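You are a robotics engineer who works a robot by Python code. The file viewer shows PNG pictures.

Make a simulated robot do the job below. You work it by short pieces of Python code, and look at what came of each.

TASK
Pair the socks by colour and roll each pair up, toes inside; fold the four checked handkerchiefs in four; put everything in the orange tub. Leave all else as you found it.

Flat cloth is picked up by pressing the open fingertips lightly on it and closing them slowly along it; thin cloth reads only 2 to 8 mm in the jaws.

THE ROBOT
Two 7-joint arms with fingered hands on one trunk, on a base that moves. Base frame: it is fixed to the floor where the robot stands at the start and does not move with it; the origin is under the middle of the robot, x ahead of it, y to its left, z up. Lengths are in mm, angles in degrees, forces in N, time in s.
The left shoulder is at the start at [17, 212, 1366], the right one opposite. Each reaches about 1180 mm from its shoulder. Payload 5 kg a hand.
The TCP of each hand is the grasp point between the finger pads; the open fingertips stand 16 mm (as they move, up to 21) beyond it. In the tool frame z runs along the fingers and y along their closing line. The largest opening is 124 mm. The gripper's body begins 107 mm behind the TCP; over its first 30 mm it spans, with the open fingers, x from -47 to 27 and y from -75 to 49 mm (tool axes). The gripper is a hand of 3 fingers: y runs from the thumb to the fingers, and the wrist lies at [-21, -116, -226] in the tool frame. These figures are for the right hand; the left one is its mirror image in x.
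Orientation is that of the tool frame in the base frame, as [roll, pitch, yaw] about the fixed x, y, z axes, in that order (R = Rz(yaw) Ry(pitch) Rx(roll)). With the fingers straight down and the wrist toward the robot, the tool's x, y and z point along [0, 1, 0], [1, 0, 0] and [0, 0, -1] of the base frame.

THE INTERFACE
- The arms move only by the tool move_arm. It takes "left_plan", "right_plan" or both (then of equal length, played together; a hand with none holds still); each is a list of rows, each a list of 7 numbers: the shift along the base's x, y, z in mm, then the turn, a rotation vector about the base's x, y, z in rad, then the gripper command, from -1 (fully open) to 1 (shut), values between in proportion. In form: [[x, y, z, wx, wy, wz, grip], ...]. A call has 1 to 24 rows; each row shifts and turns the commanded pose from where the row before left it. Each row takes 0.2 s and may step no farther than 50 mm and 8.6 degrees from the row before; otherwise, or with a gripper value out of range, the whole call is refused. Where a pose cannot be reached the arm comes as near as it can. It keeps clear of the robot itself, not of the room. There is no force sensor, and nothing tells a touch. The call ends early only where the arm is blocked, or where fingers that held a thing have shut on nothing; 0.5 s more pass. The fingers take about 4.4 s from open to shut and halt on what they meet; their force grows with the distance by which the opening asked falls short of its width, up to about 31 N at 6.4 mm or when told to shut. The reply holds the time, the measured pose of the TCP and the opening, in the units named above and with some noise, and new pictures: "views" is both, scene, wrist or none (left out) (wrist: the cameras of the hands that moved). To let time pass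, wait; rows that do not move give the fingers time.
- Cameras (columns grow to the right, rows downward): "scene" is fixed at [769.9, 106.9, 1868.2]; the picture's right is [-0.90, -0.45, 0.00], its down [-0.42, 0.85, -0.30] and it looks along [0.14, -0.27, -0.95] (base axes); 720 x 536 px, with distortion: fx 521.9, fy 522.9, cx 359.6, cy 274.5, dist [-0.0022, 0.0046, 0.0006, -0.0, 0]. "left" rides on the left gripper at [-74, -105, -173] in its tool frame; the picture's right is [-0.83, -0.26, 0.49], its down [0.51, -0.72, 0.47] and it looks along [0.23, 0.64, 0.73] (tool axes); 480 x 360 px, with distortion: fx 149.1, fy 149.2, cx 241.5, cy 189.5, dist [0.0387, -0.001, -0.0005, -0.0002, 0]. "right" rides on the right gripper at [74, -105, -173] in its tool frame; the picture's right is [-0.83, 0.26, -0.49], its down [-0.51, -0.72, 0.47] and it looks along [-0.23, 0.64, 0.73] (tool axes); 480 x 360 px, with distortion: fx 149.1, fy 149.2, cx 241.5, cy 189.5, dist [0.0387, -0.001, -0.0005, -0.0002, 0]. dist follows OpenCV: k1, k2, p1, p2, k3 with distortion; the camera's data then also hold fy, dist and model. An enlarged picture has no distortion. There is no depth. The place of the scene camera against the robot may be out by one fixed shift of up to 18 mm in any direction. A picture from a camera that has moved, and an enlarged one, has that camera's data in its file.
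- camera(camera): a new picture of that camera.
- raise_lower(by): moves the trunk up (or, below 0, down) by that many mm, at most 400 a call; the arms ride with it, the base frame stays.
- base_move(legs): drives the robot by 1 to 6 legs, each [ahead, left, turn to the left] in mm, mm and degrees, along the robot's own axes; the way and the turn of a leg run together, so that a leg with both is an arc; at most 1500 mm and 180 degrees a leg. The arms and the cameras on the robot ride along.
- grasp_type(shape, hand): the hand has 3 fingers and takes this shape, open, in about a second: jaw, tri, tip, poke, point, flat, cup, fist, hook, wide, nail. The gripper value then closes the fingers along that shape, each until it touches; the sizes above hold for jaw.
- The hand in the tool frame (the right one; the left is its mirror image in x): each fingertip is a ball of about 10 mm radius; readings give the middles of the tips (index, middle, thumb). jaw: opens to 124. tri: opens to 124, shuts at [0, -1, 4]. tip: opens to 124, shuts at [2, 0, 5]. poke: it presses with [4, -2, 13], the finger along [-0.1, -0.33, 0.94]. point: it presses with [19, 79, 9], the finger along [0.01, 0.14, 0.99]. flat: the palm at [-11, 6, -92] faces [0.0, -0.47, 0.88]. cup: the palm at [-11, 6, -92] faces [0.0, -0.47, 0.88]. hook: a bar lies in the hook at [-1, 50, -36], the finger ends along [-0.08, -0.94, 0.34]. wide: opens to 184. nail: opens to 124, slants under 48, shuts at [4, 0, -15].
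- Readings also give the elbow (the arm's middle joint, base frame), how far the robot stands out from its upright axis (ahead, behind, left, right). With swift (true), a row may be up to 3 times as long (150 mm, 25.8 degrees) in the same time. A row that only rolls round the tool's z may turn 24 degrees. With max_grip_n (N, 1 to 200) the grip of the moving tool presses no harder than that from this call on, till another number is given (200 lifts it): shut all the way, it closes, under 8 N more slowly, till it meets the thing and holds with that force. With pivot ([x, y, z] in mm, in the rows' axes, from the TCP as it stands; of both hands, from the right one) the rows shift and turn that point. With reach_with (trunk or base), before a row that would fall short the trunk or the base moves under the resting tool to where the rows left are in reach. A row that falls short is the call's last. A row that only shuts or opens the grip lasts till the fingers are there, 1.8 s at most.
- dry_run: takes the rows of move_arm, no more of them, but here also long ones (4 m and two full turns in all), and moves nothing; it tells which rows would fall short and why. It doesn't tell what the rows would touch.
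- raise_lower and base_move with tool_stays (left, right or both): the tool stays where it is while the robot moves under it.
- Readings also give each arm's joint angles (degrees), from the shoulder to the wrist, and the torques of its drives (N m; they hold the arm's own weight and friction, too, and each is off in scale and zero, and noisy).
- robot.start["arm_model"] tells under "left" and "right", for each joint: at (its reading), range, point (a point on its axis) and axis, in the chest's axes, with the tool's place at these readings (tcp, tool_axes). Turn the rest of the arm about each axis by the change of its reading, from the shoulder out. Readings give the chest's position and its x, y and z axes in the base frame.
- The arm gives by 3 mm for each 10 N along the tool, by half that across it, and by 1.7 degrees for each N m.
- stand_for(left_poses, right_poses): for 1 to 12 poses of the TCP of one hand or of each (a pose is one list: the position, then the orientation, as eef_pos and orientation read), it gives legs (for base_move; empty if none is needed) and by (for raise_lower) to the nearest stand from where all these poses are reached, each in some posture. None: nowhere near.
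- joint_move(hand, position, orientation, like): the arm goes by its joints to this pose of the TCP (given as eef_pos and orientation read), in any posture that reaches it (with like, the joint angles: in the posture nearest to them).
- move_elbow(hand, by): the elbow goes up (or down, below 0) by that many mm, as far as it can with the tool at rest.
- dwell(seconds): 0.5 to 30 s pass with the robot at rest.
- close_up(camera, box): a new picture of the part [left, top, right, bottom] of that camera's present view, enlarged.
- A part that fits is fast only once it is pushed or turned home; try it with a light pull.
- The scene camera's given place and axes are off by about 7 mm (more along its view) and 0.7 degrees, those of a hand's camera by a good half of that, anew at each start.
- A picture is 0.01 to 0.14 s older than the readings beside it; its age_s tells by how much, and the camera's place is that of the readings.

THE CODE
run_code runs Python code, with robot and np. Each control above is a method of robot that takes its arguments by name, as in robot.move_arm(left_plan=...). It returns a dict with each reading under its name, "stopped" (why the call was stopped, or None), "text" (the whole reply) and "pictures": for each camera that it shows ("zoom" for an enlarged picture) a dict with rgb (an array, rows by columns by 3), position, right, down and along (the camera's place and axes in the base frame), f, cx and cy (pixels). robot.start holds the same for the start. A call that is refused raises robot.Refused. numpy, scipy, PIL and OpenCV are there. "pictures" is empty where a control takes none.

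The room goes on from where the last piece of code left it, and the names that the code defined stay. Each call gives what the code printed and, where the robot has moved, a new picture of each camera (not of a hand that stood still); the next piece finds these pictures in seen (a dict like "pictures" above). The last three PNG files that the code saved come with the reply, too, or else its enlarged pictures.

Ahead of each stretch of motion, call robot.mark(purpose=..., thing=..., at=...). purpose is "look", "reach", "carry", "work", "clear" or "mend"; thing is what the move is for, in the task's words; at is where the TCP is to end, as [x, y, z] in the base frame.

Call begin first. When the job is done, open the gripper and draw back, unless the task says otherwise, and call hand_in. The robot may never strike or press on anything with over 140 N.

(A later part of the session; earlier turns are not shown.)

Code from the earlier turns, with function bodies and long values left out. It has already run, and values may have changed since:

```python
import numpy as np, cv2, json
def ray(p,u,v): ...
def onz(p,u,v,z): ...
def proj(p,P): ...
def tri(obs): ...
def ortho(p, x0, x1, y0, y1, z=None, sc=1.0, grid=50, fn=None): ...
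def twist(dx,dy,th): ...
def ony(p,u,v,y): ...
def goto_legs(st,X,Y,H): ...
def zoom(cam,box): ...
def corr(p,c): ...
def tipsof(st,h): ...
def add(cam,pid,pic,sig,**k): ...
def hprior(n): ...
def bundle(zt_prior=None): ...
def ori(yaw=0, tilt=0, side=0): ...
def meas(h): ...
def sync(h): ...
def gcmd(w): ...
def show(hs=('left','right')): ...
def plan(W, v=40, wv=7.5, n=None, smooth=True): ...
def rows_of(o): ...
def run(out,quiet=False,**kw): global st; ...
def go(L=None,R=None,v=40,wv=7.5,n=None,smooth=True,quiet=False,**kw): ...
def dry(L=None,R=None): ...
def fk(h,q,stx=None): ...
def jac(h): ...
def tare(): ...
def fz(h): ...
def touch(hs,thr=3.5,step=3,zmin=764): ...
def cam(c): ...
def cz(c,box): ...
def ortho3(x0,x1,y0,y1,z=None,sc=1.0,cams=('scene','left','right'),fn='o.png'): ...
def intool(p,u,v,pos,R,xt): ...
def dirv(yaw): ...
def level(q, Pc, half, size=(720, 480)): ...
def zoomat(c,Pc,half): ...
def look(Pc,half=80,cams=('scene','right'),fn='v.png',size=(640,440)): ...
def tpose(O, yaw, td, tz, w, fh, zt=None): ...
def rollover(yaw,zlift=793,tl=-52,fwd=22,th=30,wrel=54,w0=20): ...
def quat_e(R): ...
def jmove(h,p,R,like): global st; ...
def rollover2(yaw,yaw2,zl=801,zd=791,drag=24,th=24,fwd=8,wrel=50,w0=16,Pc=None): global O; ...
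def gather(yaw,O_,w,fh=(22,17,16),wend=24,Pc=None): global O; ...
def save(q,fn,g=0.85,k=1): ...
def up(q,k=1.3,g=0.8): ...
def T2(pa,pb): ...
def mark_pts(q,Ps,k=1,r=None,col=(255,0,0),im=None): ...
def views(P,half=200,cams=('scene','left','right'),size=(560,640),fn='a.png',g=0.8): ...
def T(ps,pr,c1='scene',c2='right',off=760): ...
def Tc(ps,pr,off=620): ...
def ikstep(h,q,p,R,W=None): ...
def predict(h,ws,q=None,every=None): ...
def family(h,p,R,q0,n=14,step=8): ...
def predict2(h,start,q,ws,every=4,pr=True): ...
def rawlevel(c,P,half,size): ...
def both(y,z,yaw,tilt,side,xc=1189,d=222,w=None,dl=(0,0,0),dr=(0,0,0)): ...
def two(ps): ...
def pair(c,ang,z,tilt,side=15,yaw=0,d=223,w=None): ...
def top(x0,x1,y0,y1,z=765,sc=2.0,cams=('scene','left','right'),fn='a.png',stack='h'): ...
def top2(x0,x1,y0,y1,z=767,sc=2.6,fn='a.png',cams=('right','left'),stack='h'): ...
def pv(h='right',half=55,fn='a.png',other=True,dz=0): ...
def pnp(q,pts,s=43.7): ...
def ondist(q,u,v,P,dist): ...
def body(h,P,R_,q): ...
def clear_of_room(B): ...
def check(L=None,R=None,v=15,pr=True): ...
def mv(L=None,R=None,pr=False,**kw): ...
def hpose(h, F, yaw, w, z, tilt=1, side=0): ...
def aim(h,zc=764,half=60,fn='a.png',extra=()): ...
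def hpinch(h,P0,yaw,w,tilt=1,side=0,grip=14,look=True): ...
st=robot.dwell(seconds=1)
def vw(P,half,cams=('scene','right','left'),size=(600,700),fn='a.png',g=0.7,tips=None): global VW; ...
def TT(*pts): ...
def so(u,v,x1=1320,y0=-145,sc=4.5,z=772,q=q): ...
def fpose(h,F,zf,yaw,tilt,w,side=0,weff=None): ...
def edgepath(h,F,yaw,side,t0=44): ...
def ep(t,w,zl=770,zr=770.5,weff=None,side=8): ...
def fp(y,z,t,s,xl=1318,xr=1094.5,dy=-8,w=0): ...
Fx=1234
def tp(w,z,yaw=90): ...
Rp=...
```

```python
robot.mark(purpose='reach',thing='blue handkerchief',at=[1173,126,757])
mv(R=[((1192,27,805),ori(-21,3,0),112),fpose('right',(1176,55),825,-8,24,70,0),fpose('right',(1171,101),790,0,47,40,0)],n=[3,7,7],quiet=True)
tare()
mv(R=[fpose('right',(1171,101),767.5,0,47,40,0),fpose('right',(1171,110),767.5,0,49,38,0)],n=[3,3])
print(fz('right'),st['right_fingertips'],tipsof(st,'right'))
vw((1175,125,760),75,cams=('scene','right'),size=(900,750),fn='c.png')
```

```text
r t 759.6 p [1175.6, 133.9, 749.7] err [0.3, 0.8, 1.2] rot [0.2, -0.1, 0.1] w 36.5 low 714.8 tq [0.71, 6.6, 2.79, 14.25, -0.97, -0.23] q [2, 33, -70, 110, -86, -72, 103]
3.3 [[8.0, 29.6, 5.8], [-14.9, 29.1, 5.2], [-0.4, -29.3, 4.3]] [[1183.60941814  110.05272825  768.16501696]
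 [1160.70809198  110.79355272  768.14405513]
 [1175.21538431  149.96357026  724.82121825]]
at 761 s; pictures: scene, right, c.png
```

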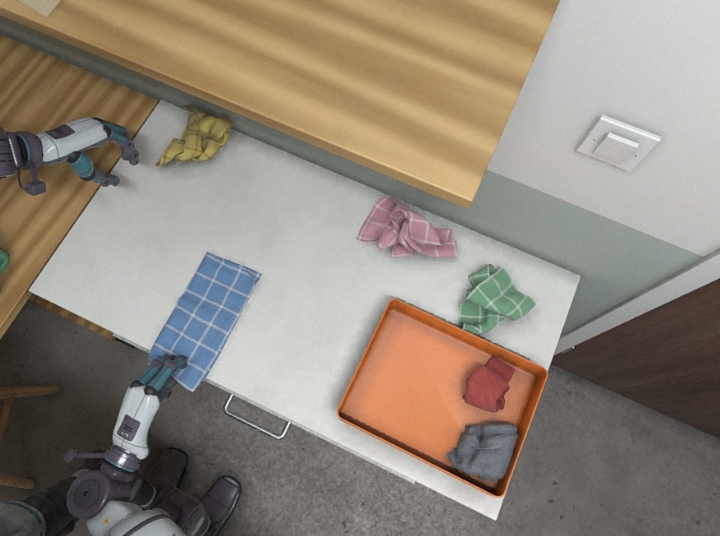

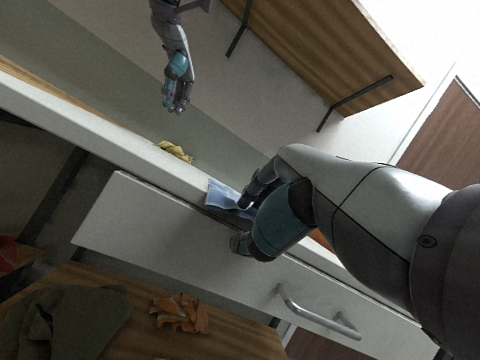

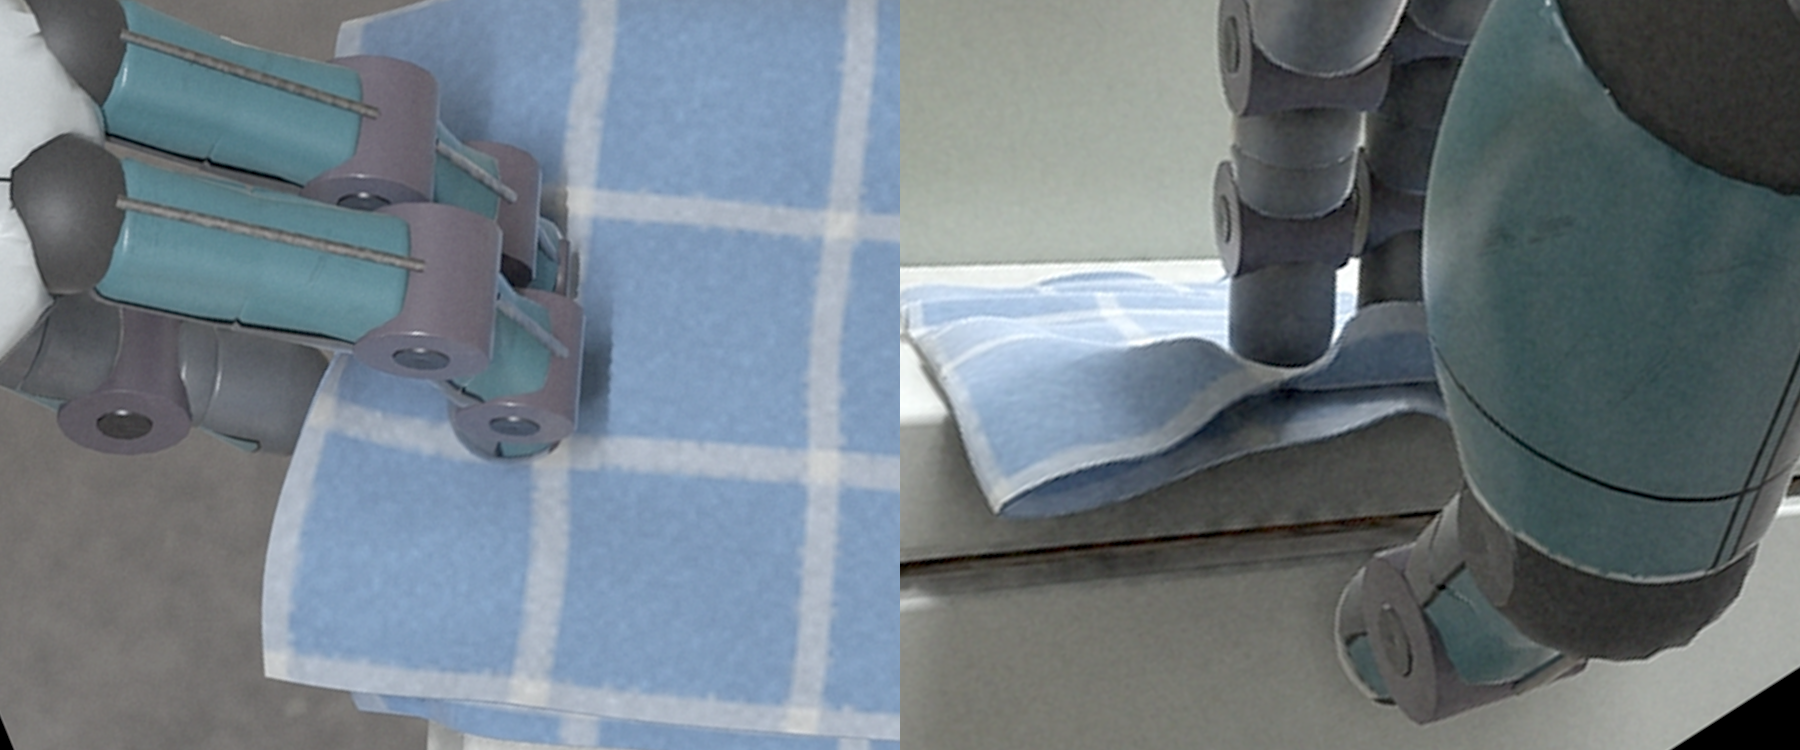

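```python
def scoop(h,F,zf,yaw=0,side=0):
    x,y=F
    return [fpose(h,(x,y+1),zf,yaw,58,24,side),fpose(h,(x,y+2.5),zf,yaw,58,12,side),fpose(h,(x,y+4),zf+.5,yaw,54,0,side,weff=2),fpose(h,(x,y+4),zf+1,yaw,53,0,side,weff=0)]
mv(R=scoop('right',(1171,110),767.5),n=[4,3,3,3],max_grip_n=15)
robot.mark(purpose='work',thing='blue handkerchief',at=[1176,-95,795])
mv(R=[((1175,121,780),ori(0,36,0),0),((1175,98,815),ori(0,14,-3),0)],v=20); print(st['right_fingertips'])
vw((1175,100,800),80,cams=('scene','right'),size=(900,750),fn='c.png')
top2(1060,1320,-170,170,z=765,sc=2.4,cams=('scene','right','left'))
```

```text
r t 768.6 p [1176.0, 124.7, 764.4] err [0.7, 0.4, 1.3] rot [-0.4, 0.1, 0.1] w 0.0 low 745.5 tq [0.08, 8.03, 2.34, 13.51, -0.57, -0.25] q [3, 33, -70, 109, -91, -73, 104]
r t 770.5 p [1175.4, 98.5, 815.5] err [0.4, 0.5, 0.5] rot [-0.1, 0.0, -0.1] w 0.0 low 799.6 tq [9.0, 8.23, 6.57, 16.19, -0.98, 0.81] q [10, 34, -58, 132, -29, -78, 68]
[[7.9, 9.8, 6.5], [-16.6, 7.0, 4.8], [0.3, -8.0, 4.1]]
at 771 s; pictures: scene, right, c.png, a.png
```

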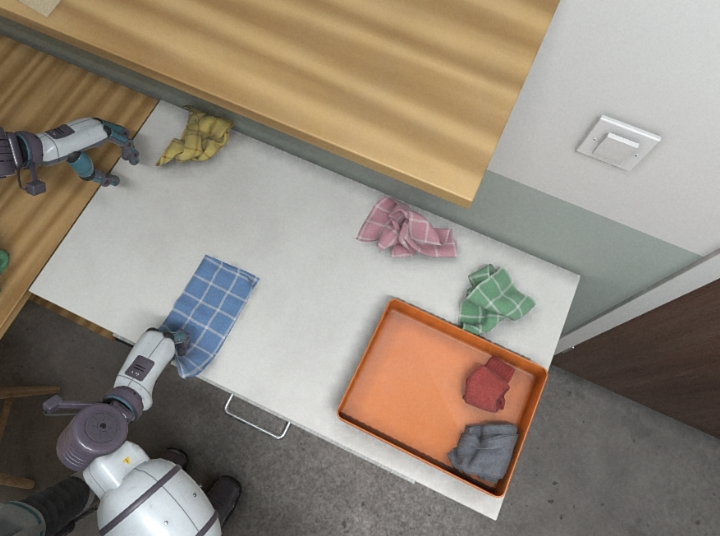

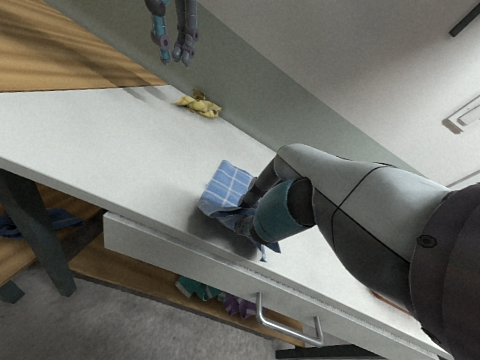

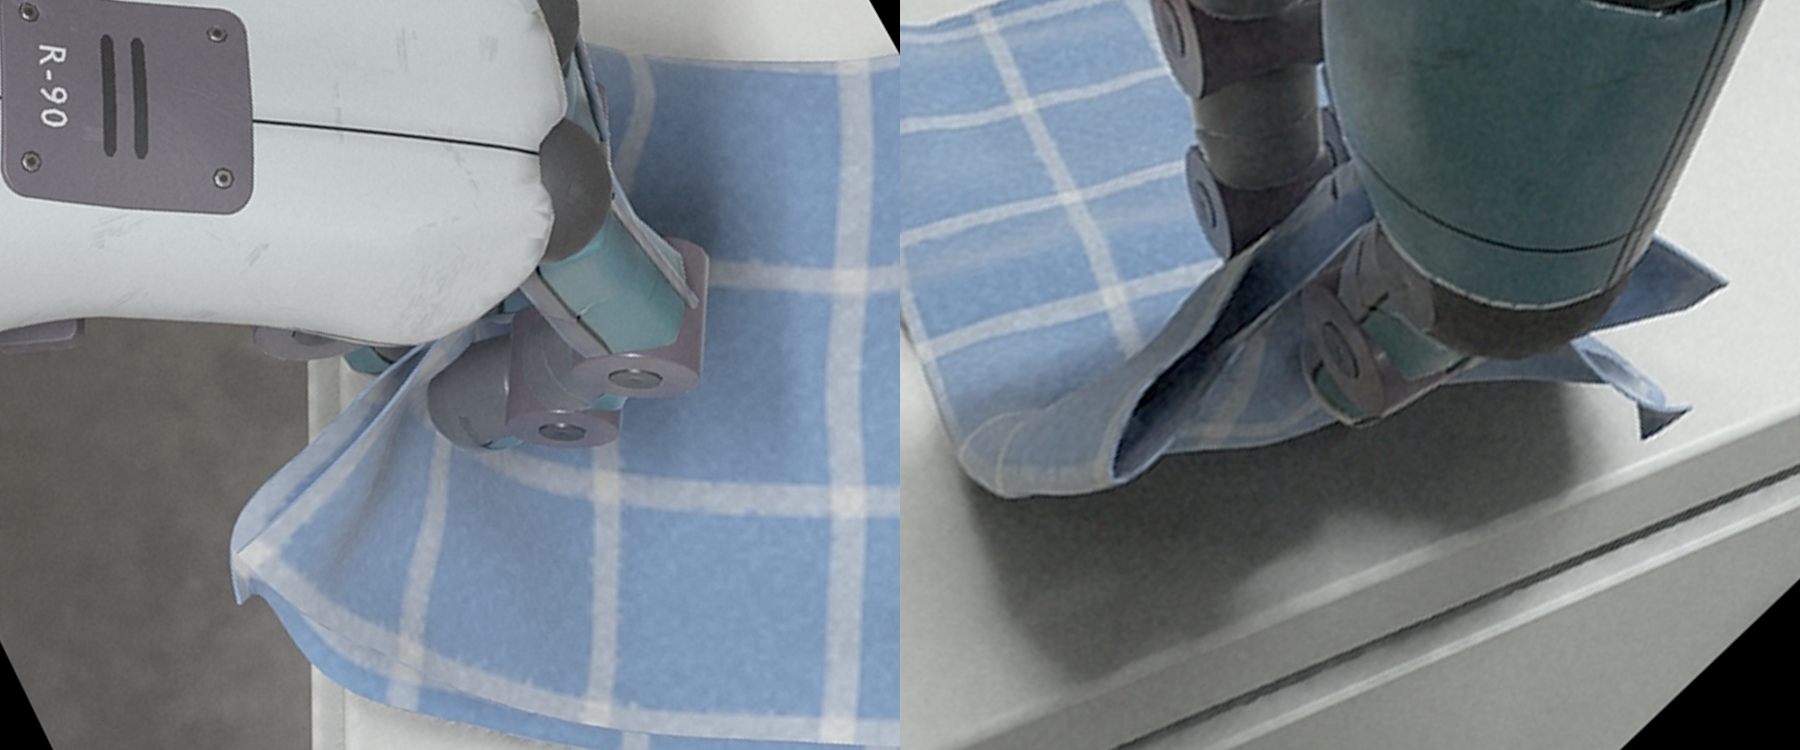

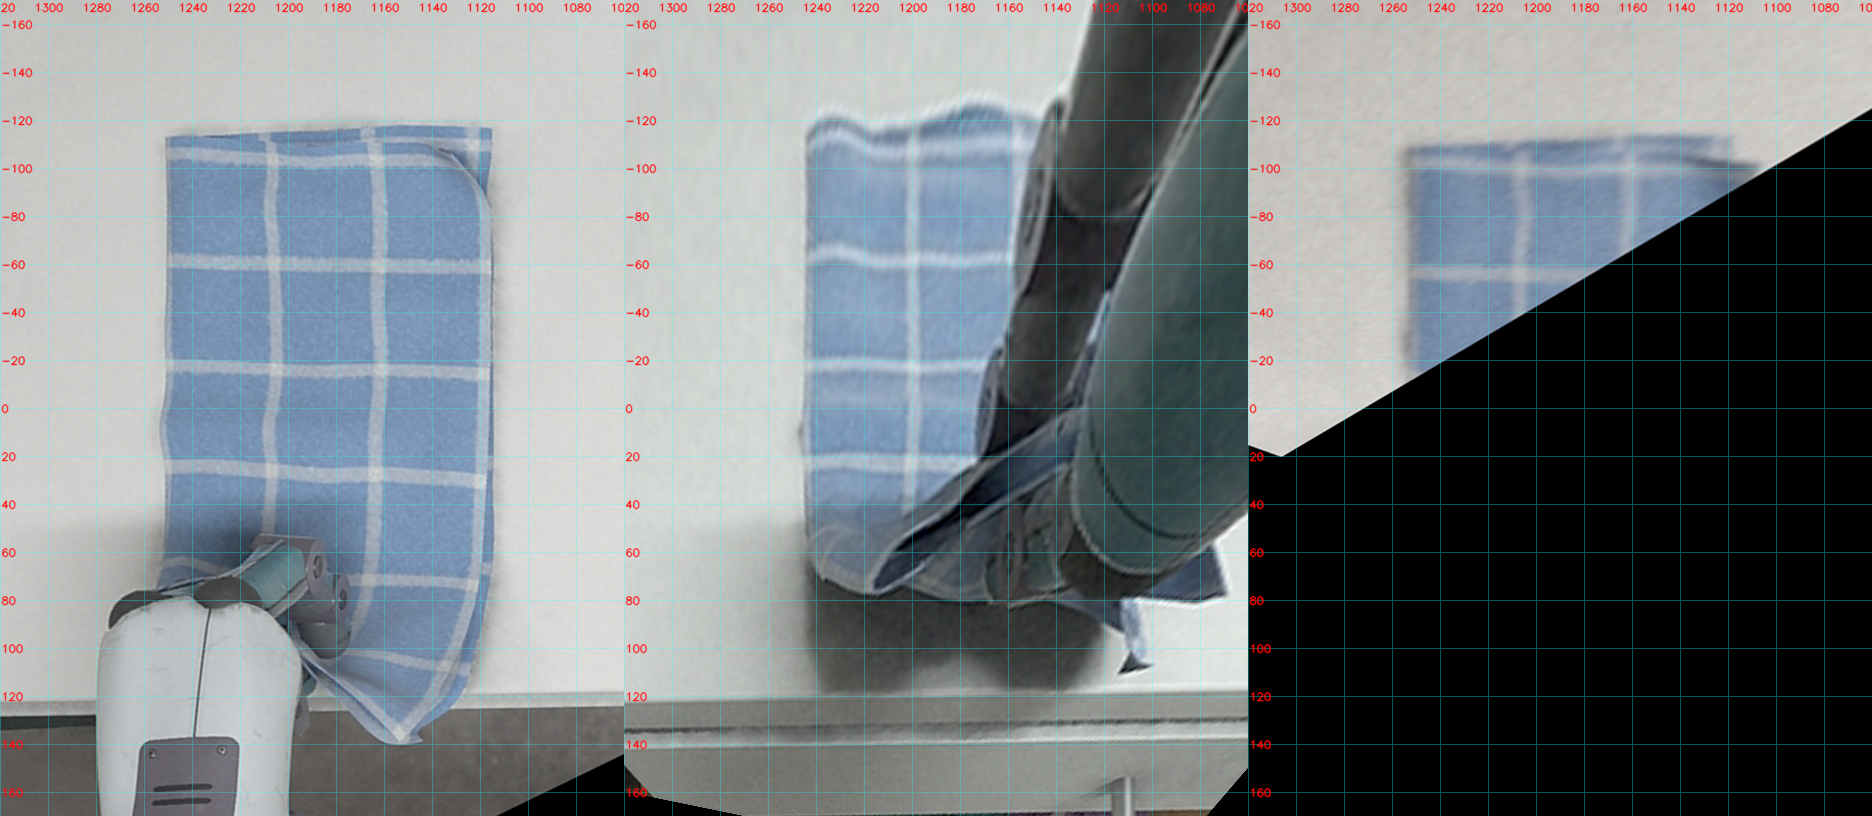

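```python
mv(R=[((1176,56,838),ori(0,6,-4),0),((1178,14,846),ori(0,0,-4),0),((1181,-42,829),ori(0,-14,-3),0),((1182,-78,796),ori(0,-24,-2),0)],v=22,pr=True)
vw((1180,-65,780),90,cams=('scene','right','left'),fn='c.png')
top2(1080,1290,-160,60,z=768,sc=2.9,cams=('scene','right','left'))
```

```text
r OK  end [36, 20, -44, 101, 24, -95, 47] margin [76, 43, 89, 12, 135, 20, 104] j6 -95.0 -77.0 step 4.8 err 0.0 room 81
arms apart 132
r t 774.0 p [1182.0, -77.7, 796.2] err [0.0, 0.3, 0.2] rot [0.4, -0.1, 0.0] w 0.0 low 776.5 tq [27.96, 2.79, 10.3, 13.63, -0.09, 0.53] q [36, 19, -44, 101, 24, -95, 46]
at 779 s; pictures: scene, right, c.png, a.png
```

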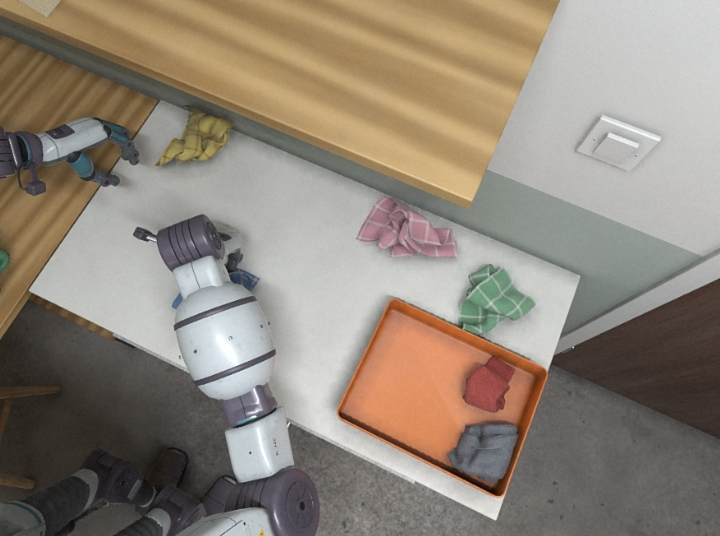

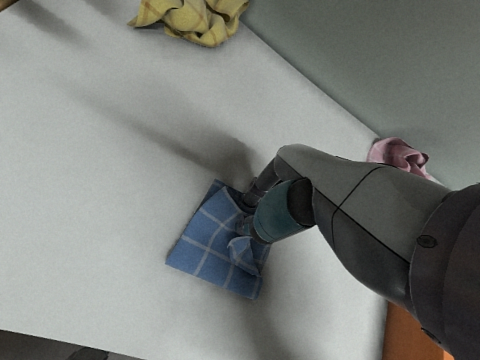

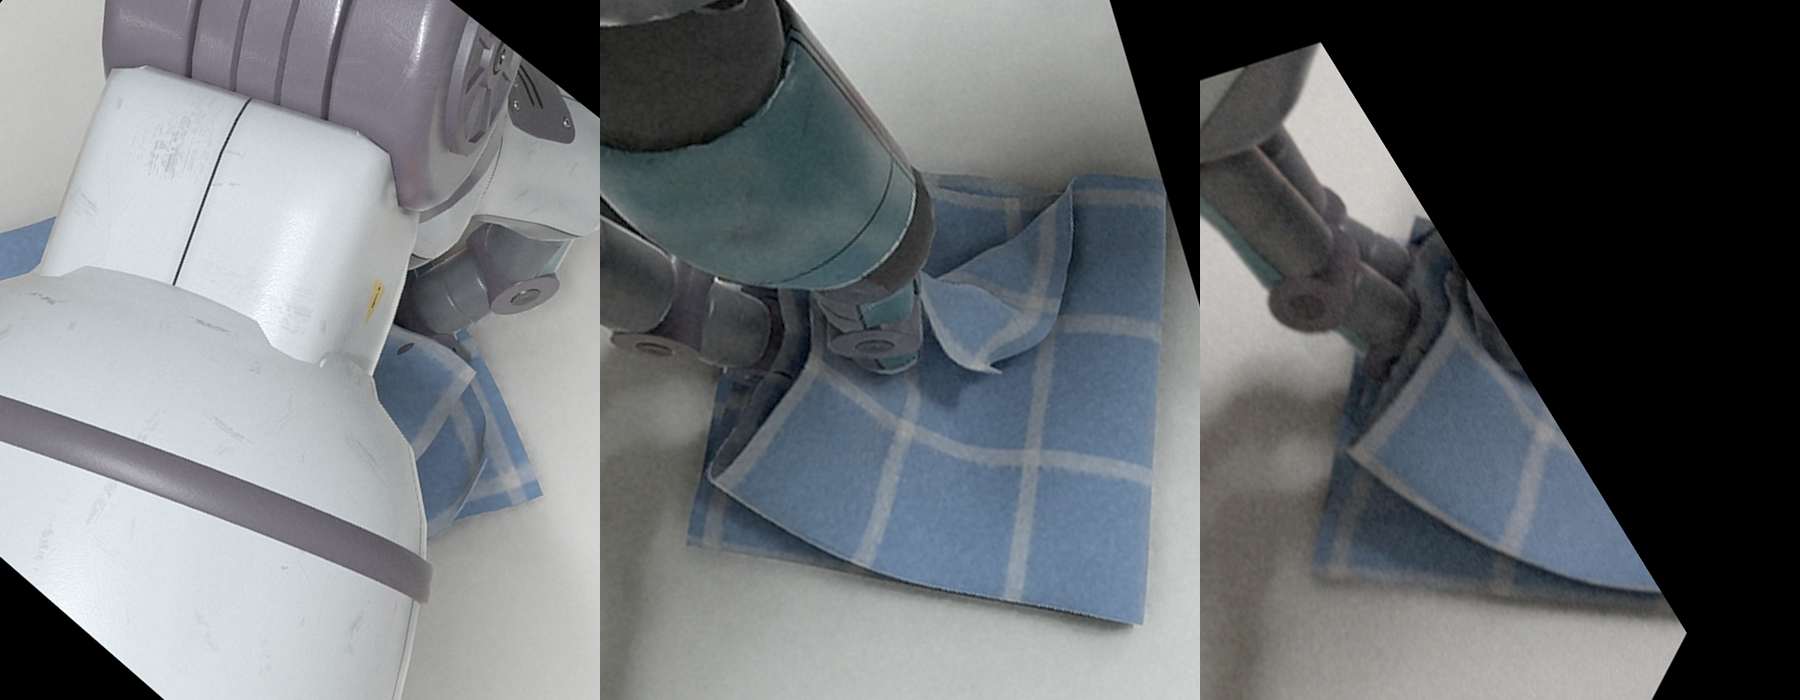

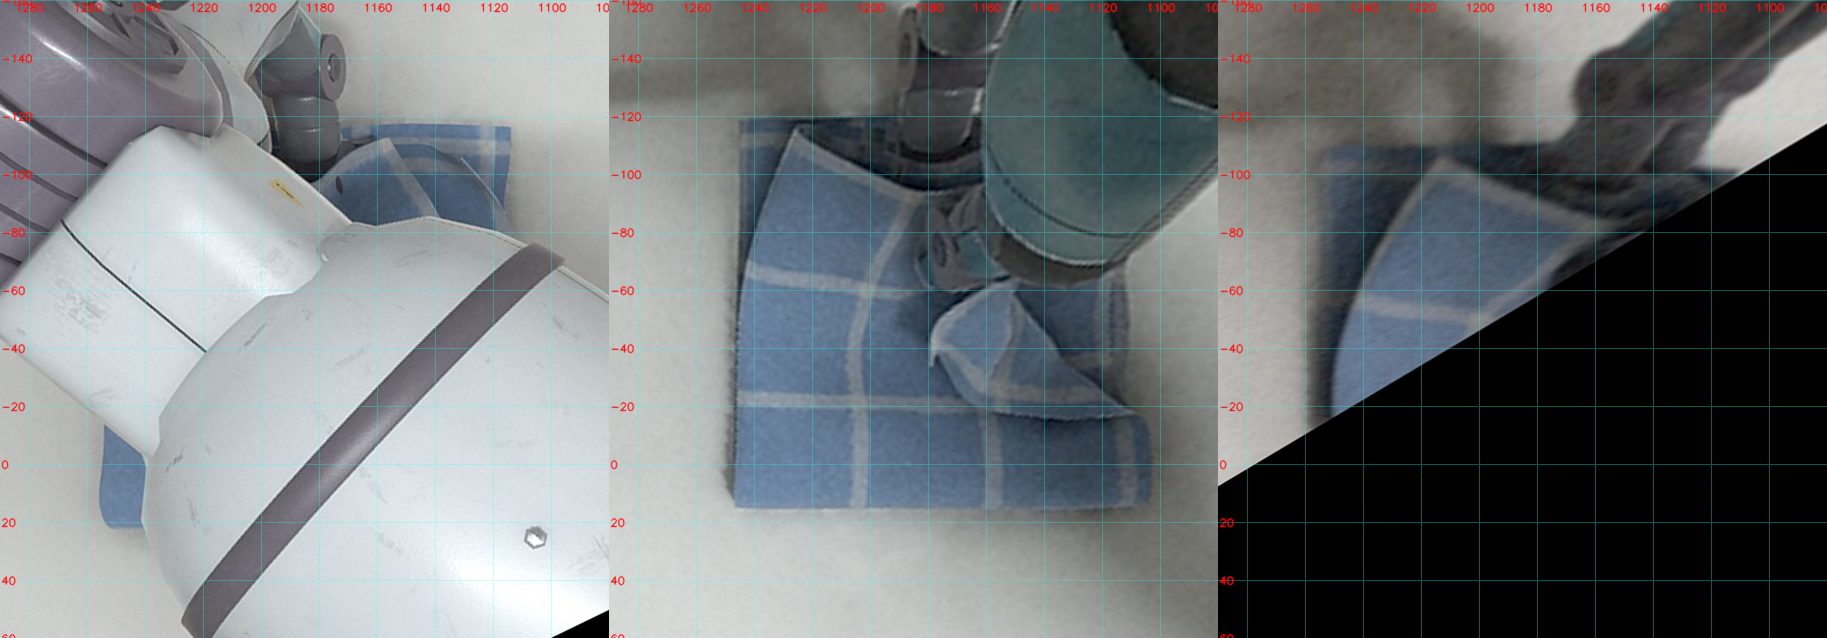

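```python
mv(R=[((1182,-84,794),ori(0,-24,-2),0),((1180,-98,791),ori(0,-8,-2),30)],n=[2,7],quiet=True)
vw((1170,-70,780),85,cams=('right','left'),size=(900,750),fn='b.png')
```

```text
at 784 s; pictures: scene, right, b.png
```

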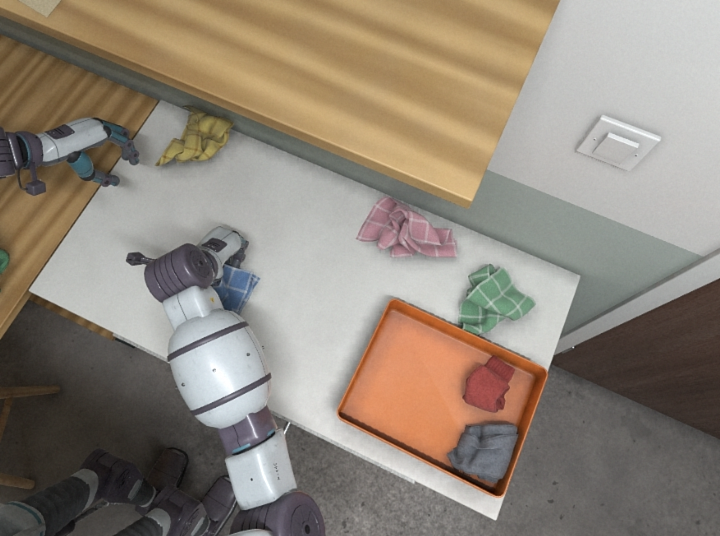

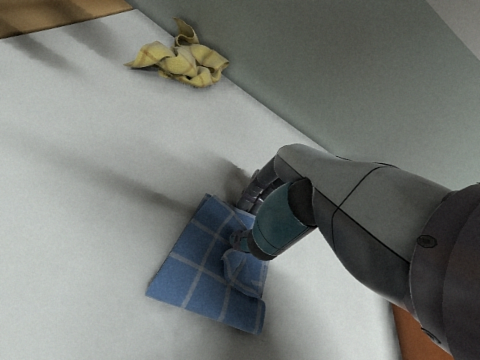

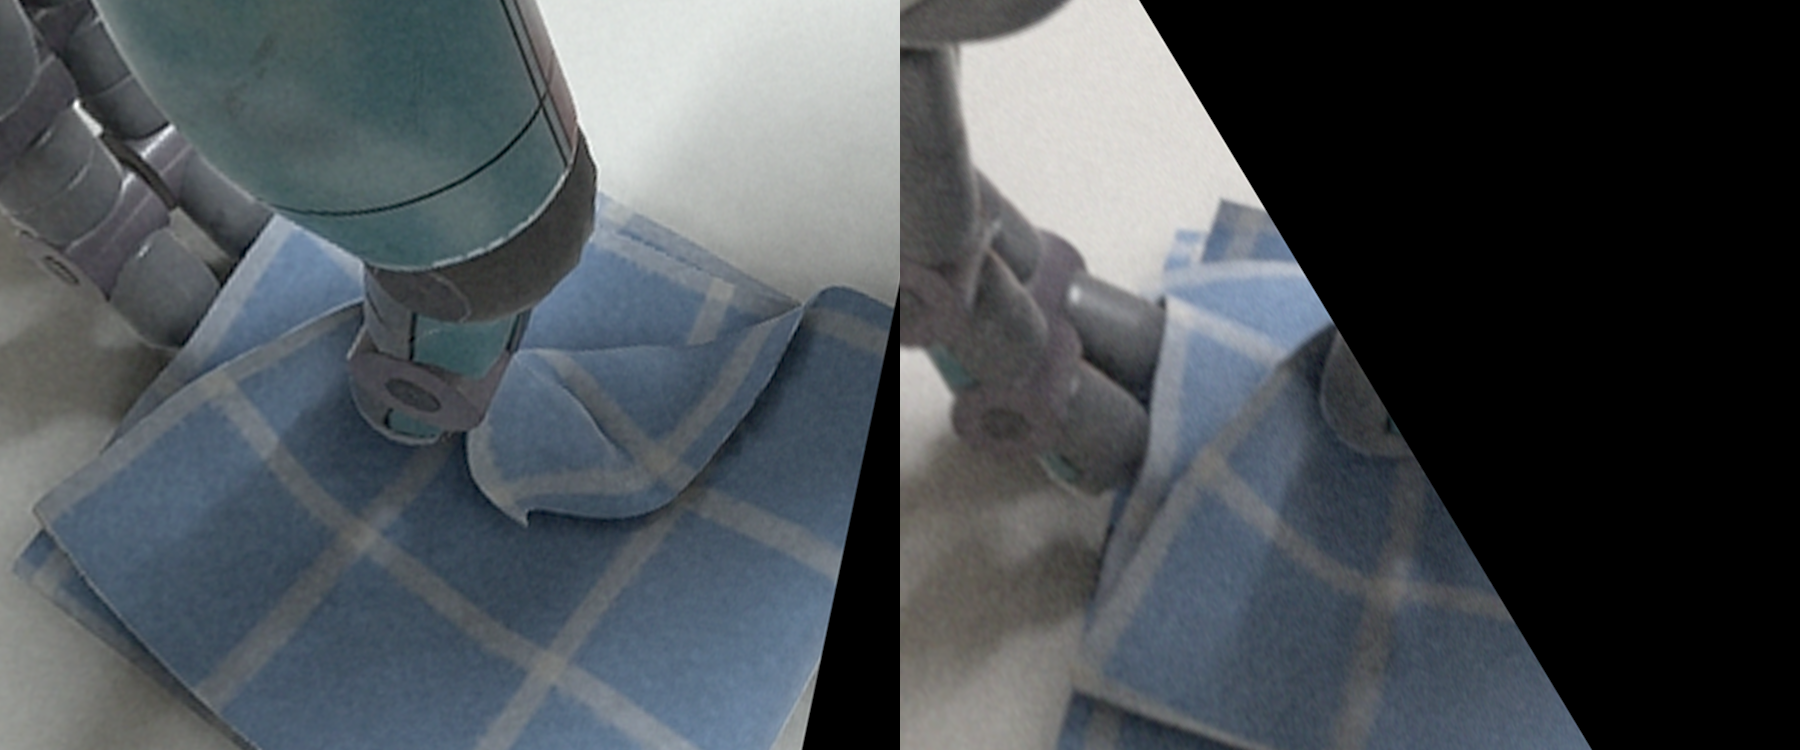

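```python
mv(R=[((1160,-108,792),ori(0,3,-2),30),((1122,-138,793),ori(0,6,-2),30),((1112,-146,825),ori(0,6,-2),30)],n=[4,5,3])
vw((1160,-70,775),95,cams=('scene','right','left'),fn='b.png')
top2(1080,1290,-160,60,z=768,sc=2.9,cams=('scene','right','left'))
```

```text
r t 786.5 p [1112.7, -144.5, 825.0] err [0.7, 1.5, 0.0] rot [0.1, 0.1, -0.1] w 29.9 low 809.1 tq [25.72, 7.91, 11.64, 13.35, -0.77, 1.03] q [30, 30, -44, 110, 4, -72, 52]
at 786 s; pictures: scene, right, b.png, a.png
```

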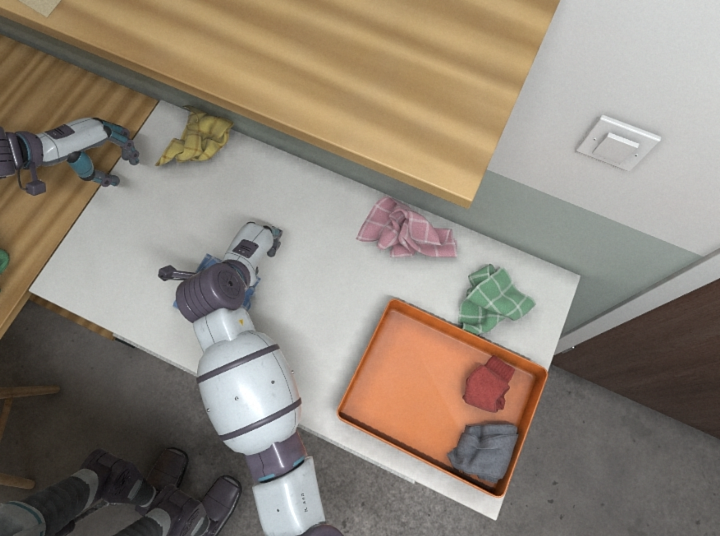

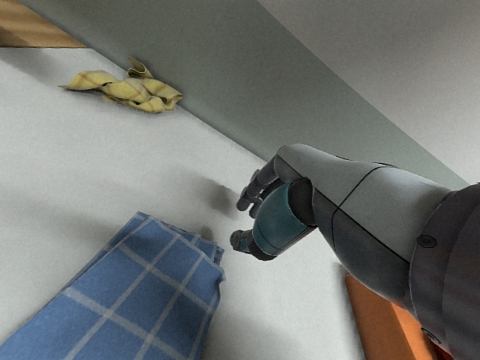

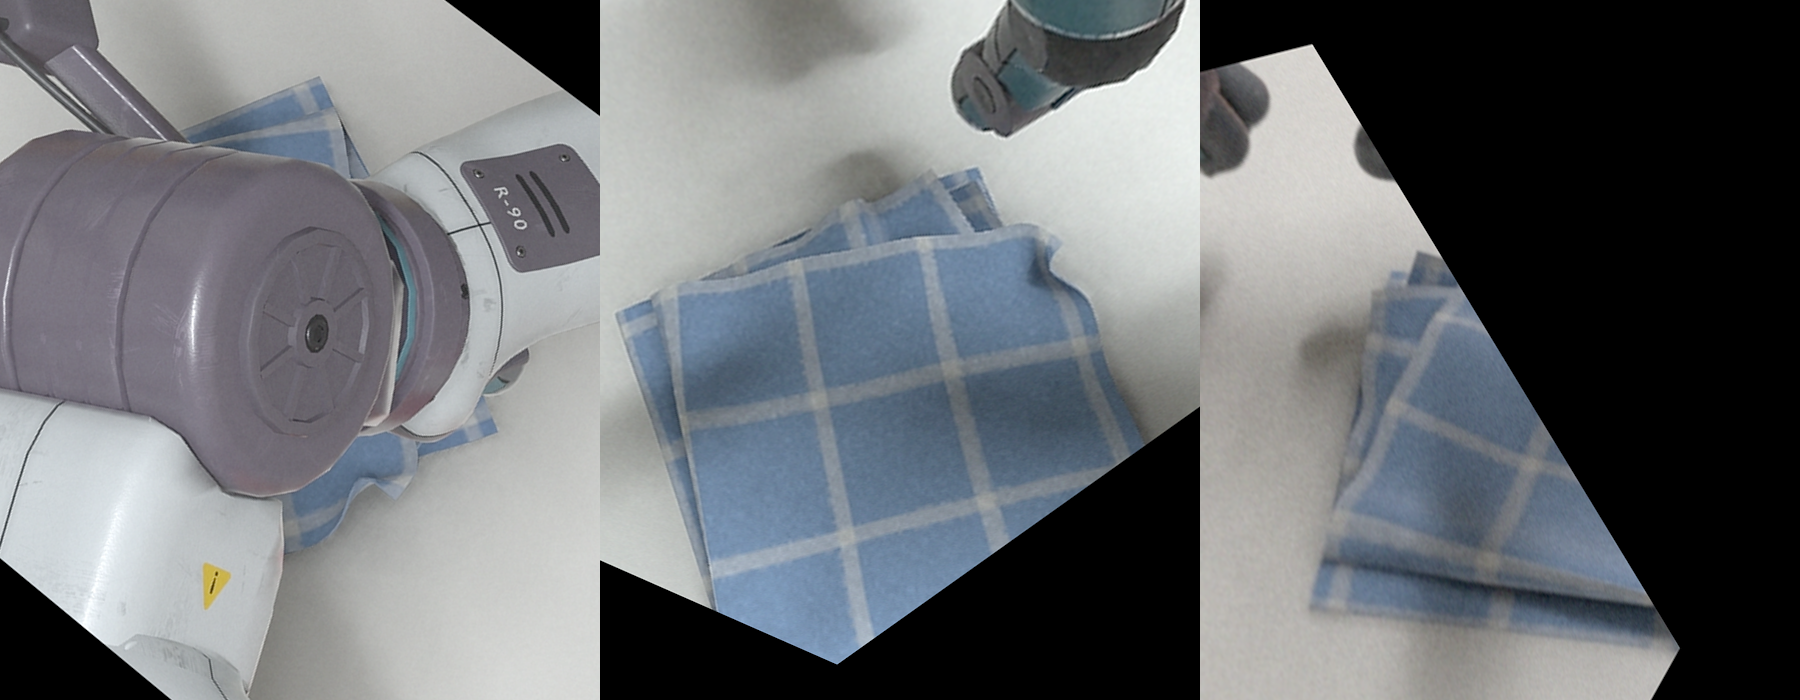

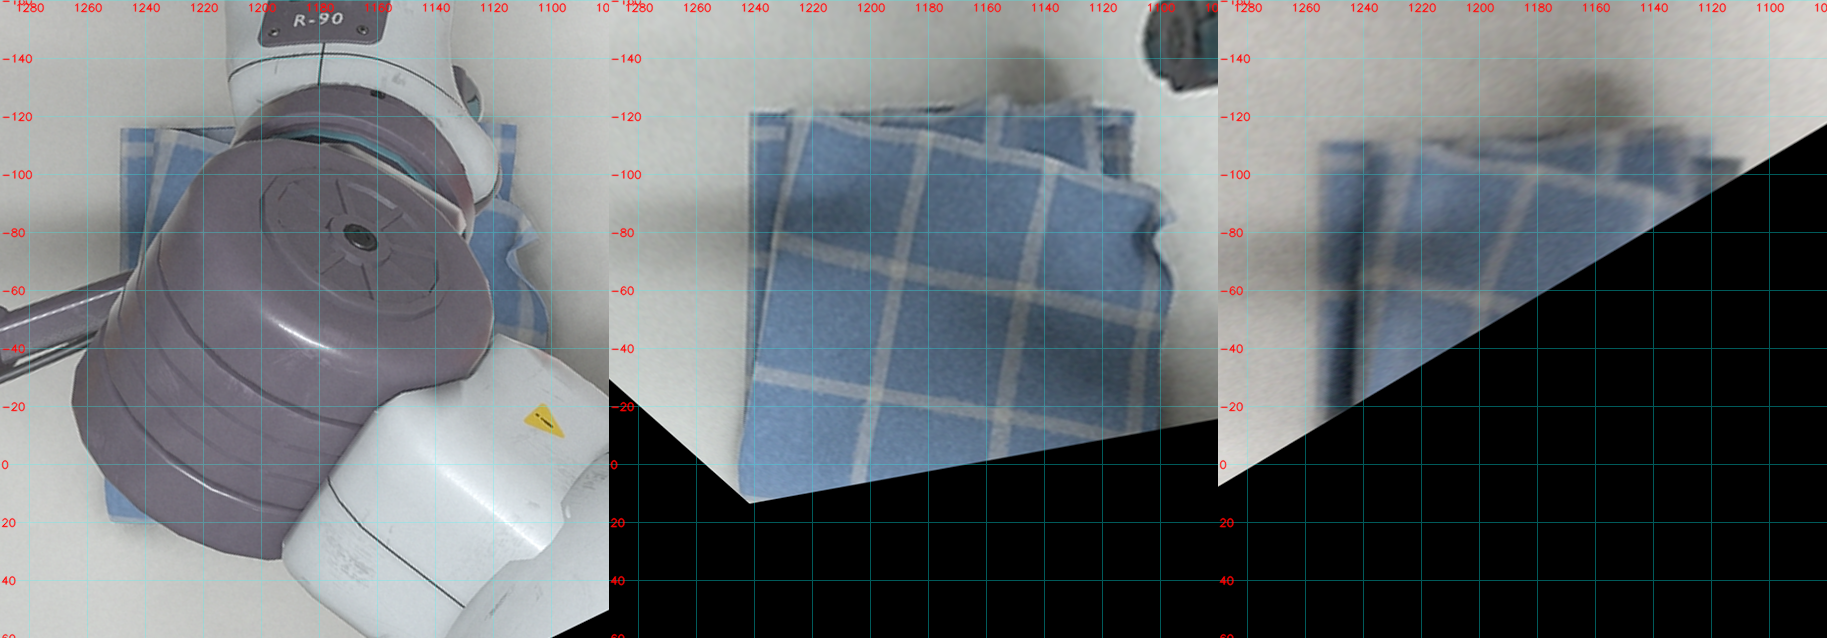

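```python
robot.mark(purpose='reach',thing='blue handkerchief',at=[1140,45,830])
mv(R=[((1120,-90,850),ori(0,8,-4),30),((1140,48,830),ori(0,22,-6),30)])
vw((1170,-50,772),100,cams=('scene','right','left'),fn='b.png')
top2(1070,1280,-150,60,z=768,sc=2.9,cams=('scene','right','left'))
```

```text
r t 788.2 p [1140.5, 47.8, 830.4] err [0.5, -0.2, 0.4] rot [0.0, -0.1, -0.1] w 29.9 low 807.7 tq [8.16, 9.64, 6.45, 15.87, -1.0, 0.97] q [6, 36, -50, 131, -31, -64, 69]
at 788 s; pictures: scene, right, b.png, a.png
```

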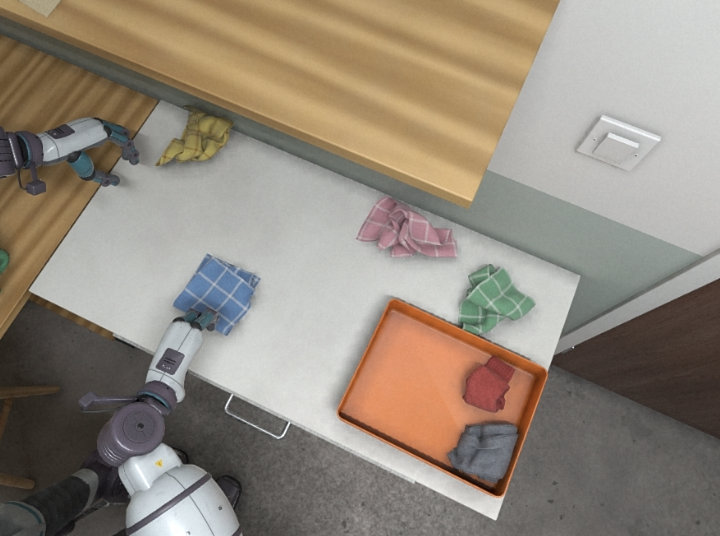

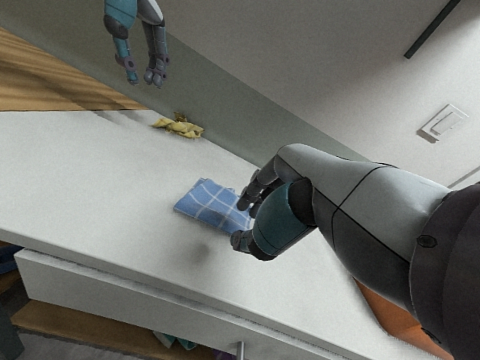

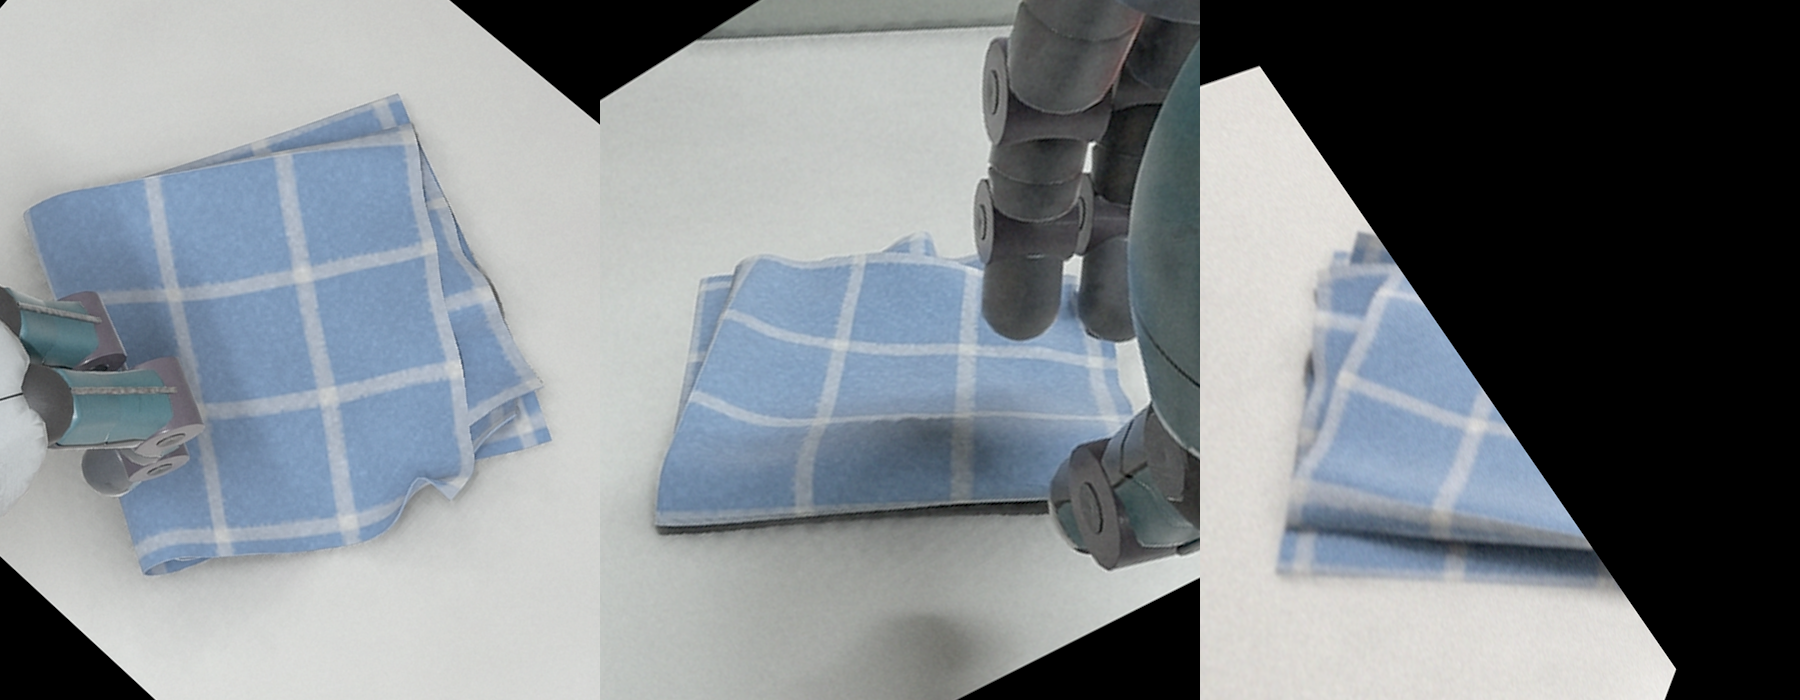

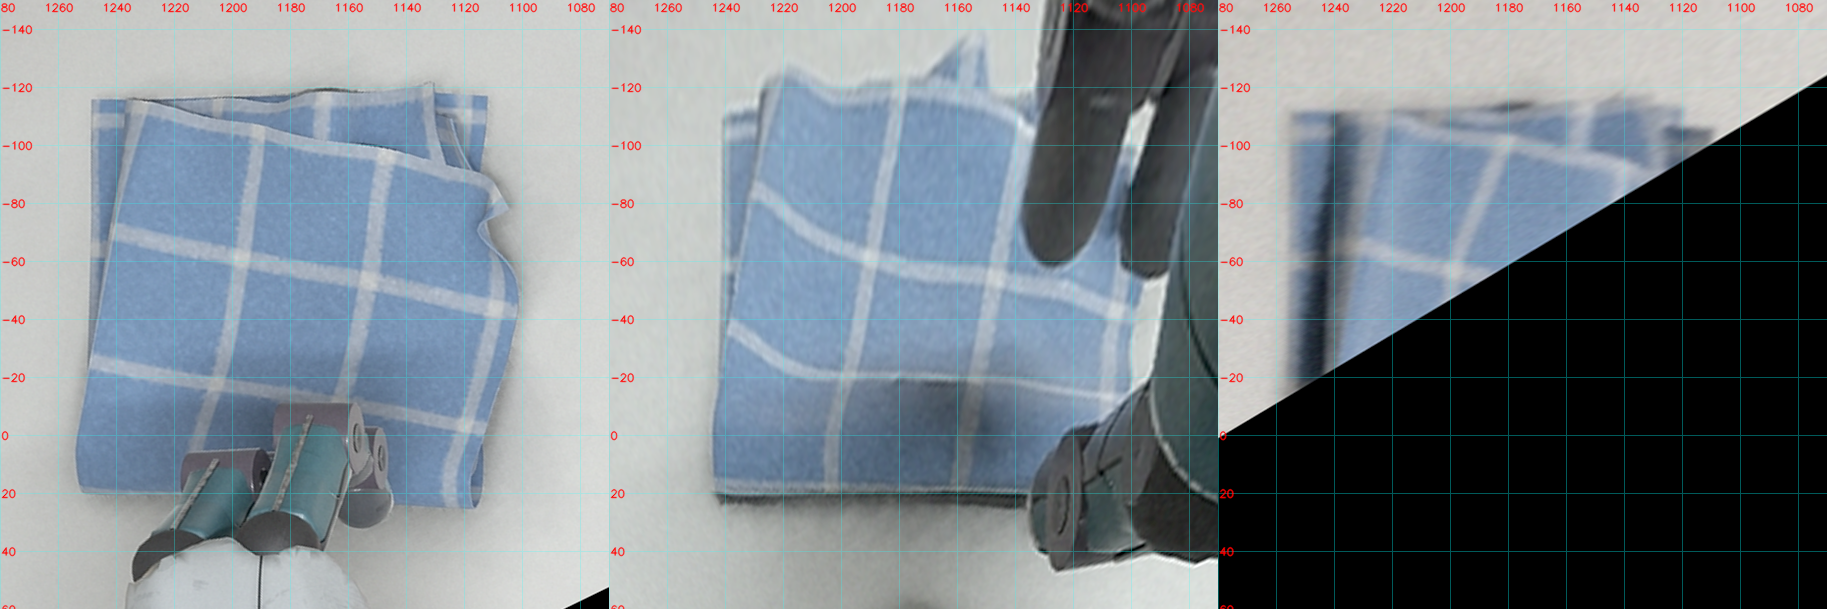

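```python
def tpose(h,T,zt,yaw,tilt,w,side=0):
    R_=ori(yaw,tilt,side); off=R_.apply([0,-(w/2+10.5),3.5]); e=np.array([1.5,-1,0.]) if h=='left' else np.array([-.3,0,0.])
    return (np.array([T[0],T[1],zt])-off-e,R_,w)
robot.mark(purpose='work',thing='blue handkerchief',at=[1135,-60,790])
mv(R=[tpose('right',(1127,42),781,0,30,36,-4),tpose('right',(1128,25),777.5,0,28,36,-4),tpose('right',(1132,-22),777.5,0,24,36,-4)],n=[4,2,5]); print(tipsof(st,'right'))
vw((1160,-40,772),90,cams=('scene','right'),size=(900,750),fn='b.png')
top2(1070,1280,-150,60,z=768,sc=2.9,cams=('scene','right','left'))
```

```text
r t 790.9 p [1132.7, -47.1, 792.8] err [0.6, -0.5, 0.5] rot [-0.1, -0.2, 0.2] w 36.0 low 768.6 tq [13.97, 10.11, 8.47, 15.12, -1.1, 0.98] q [13, 33, -48, 118, -29, -58, 69]
[[1140.38186011  -74.69394504  800.39955408]
 [1117.06501972  -74.4546594   798.08488421]
 [1132.5713112   -22.65017924  778.64727221]]
at 791 s; pictures: scene, right, b.png, a.png
```

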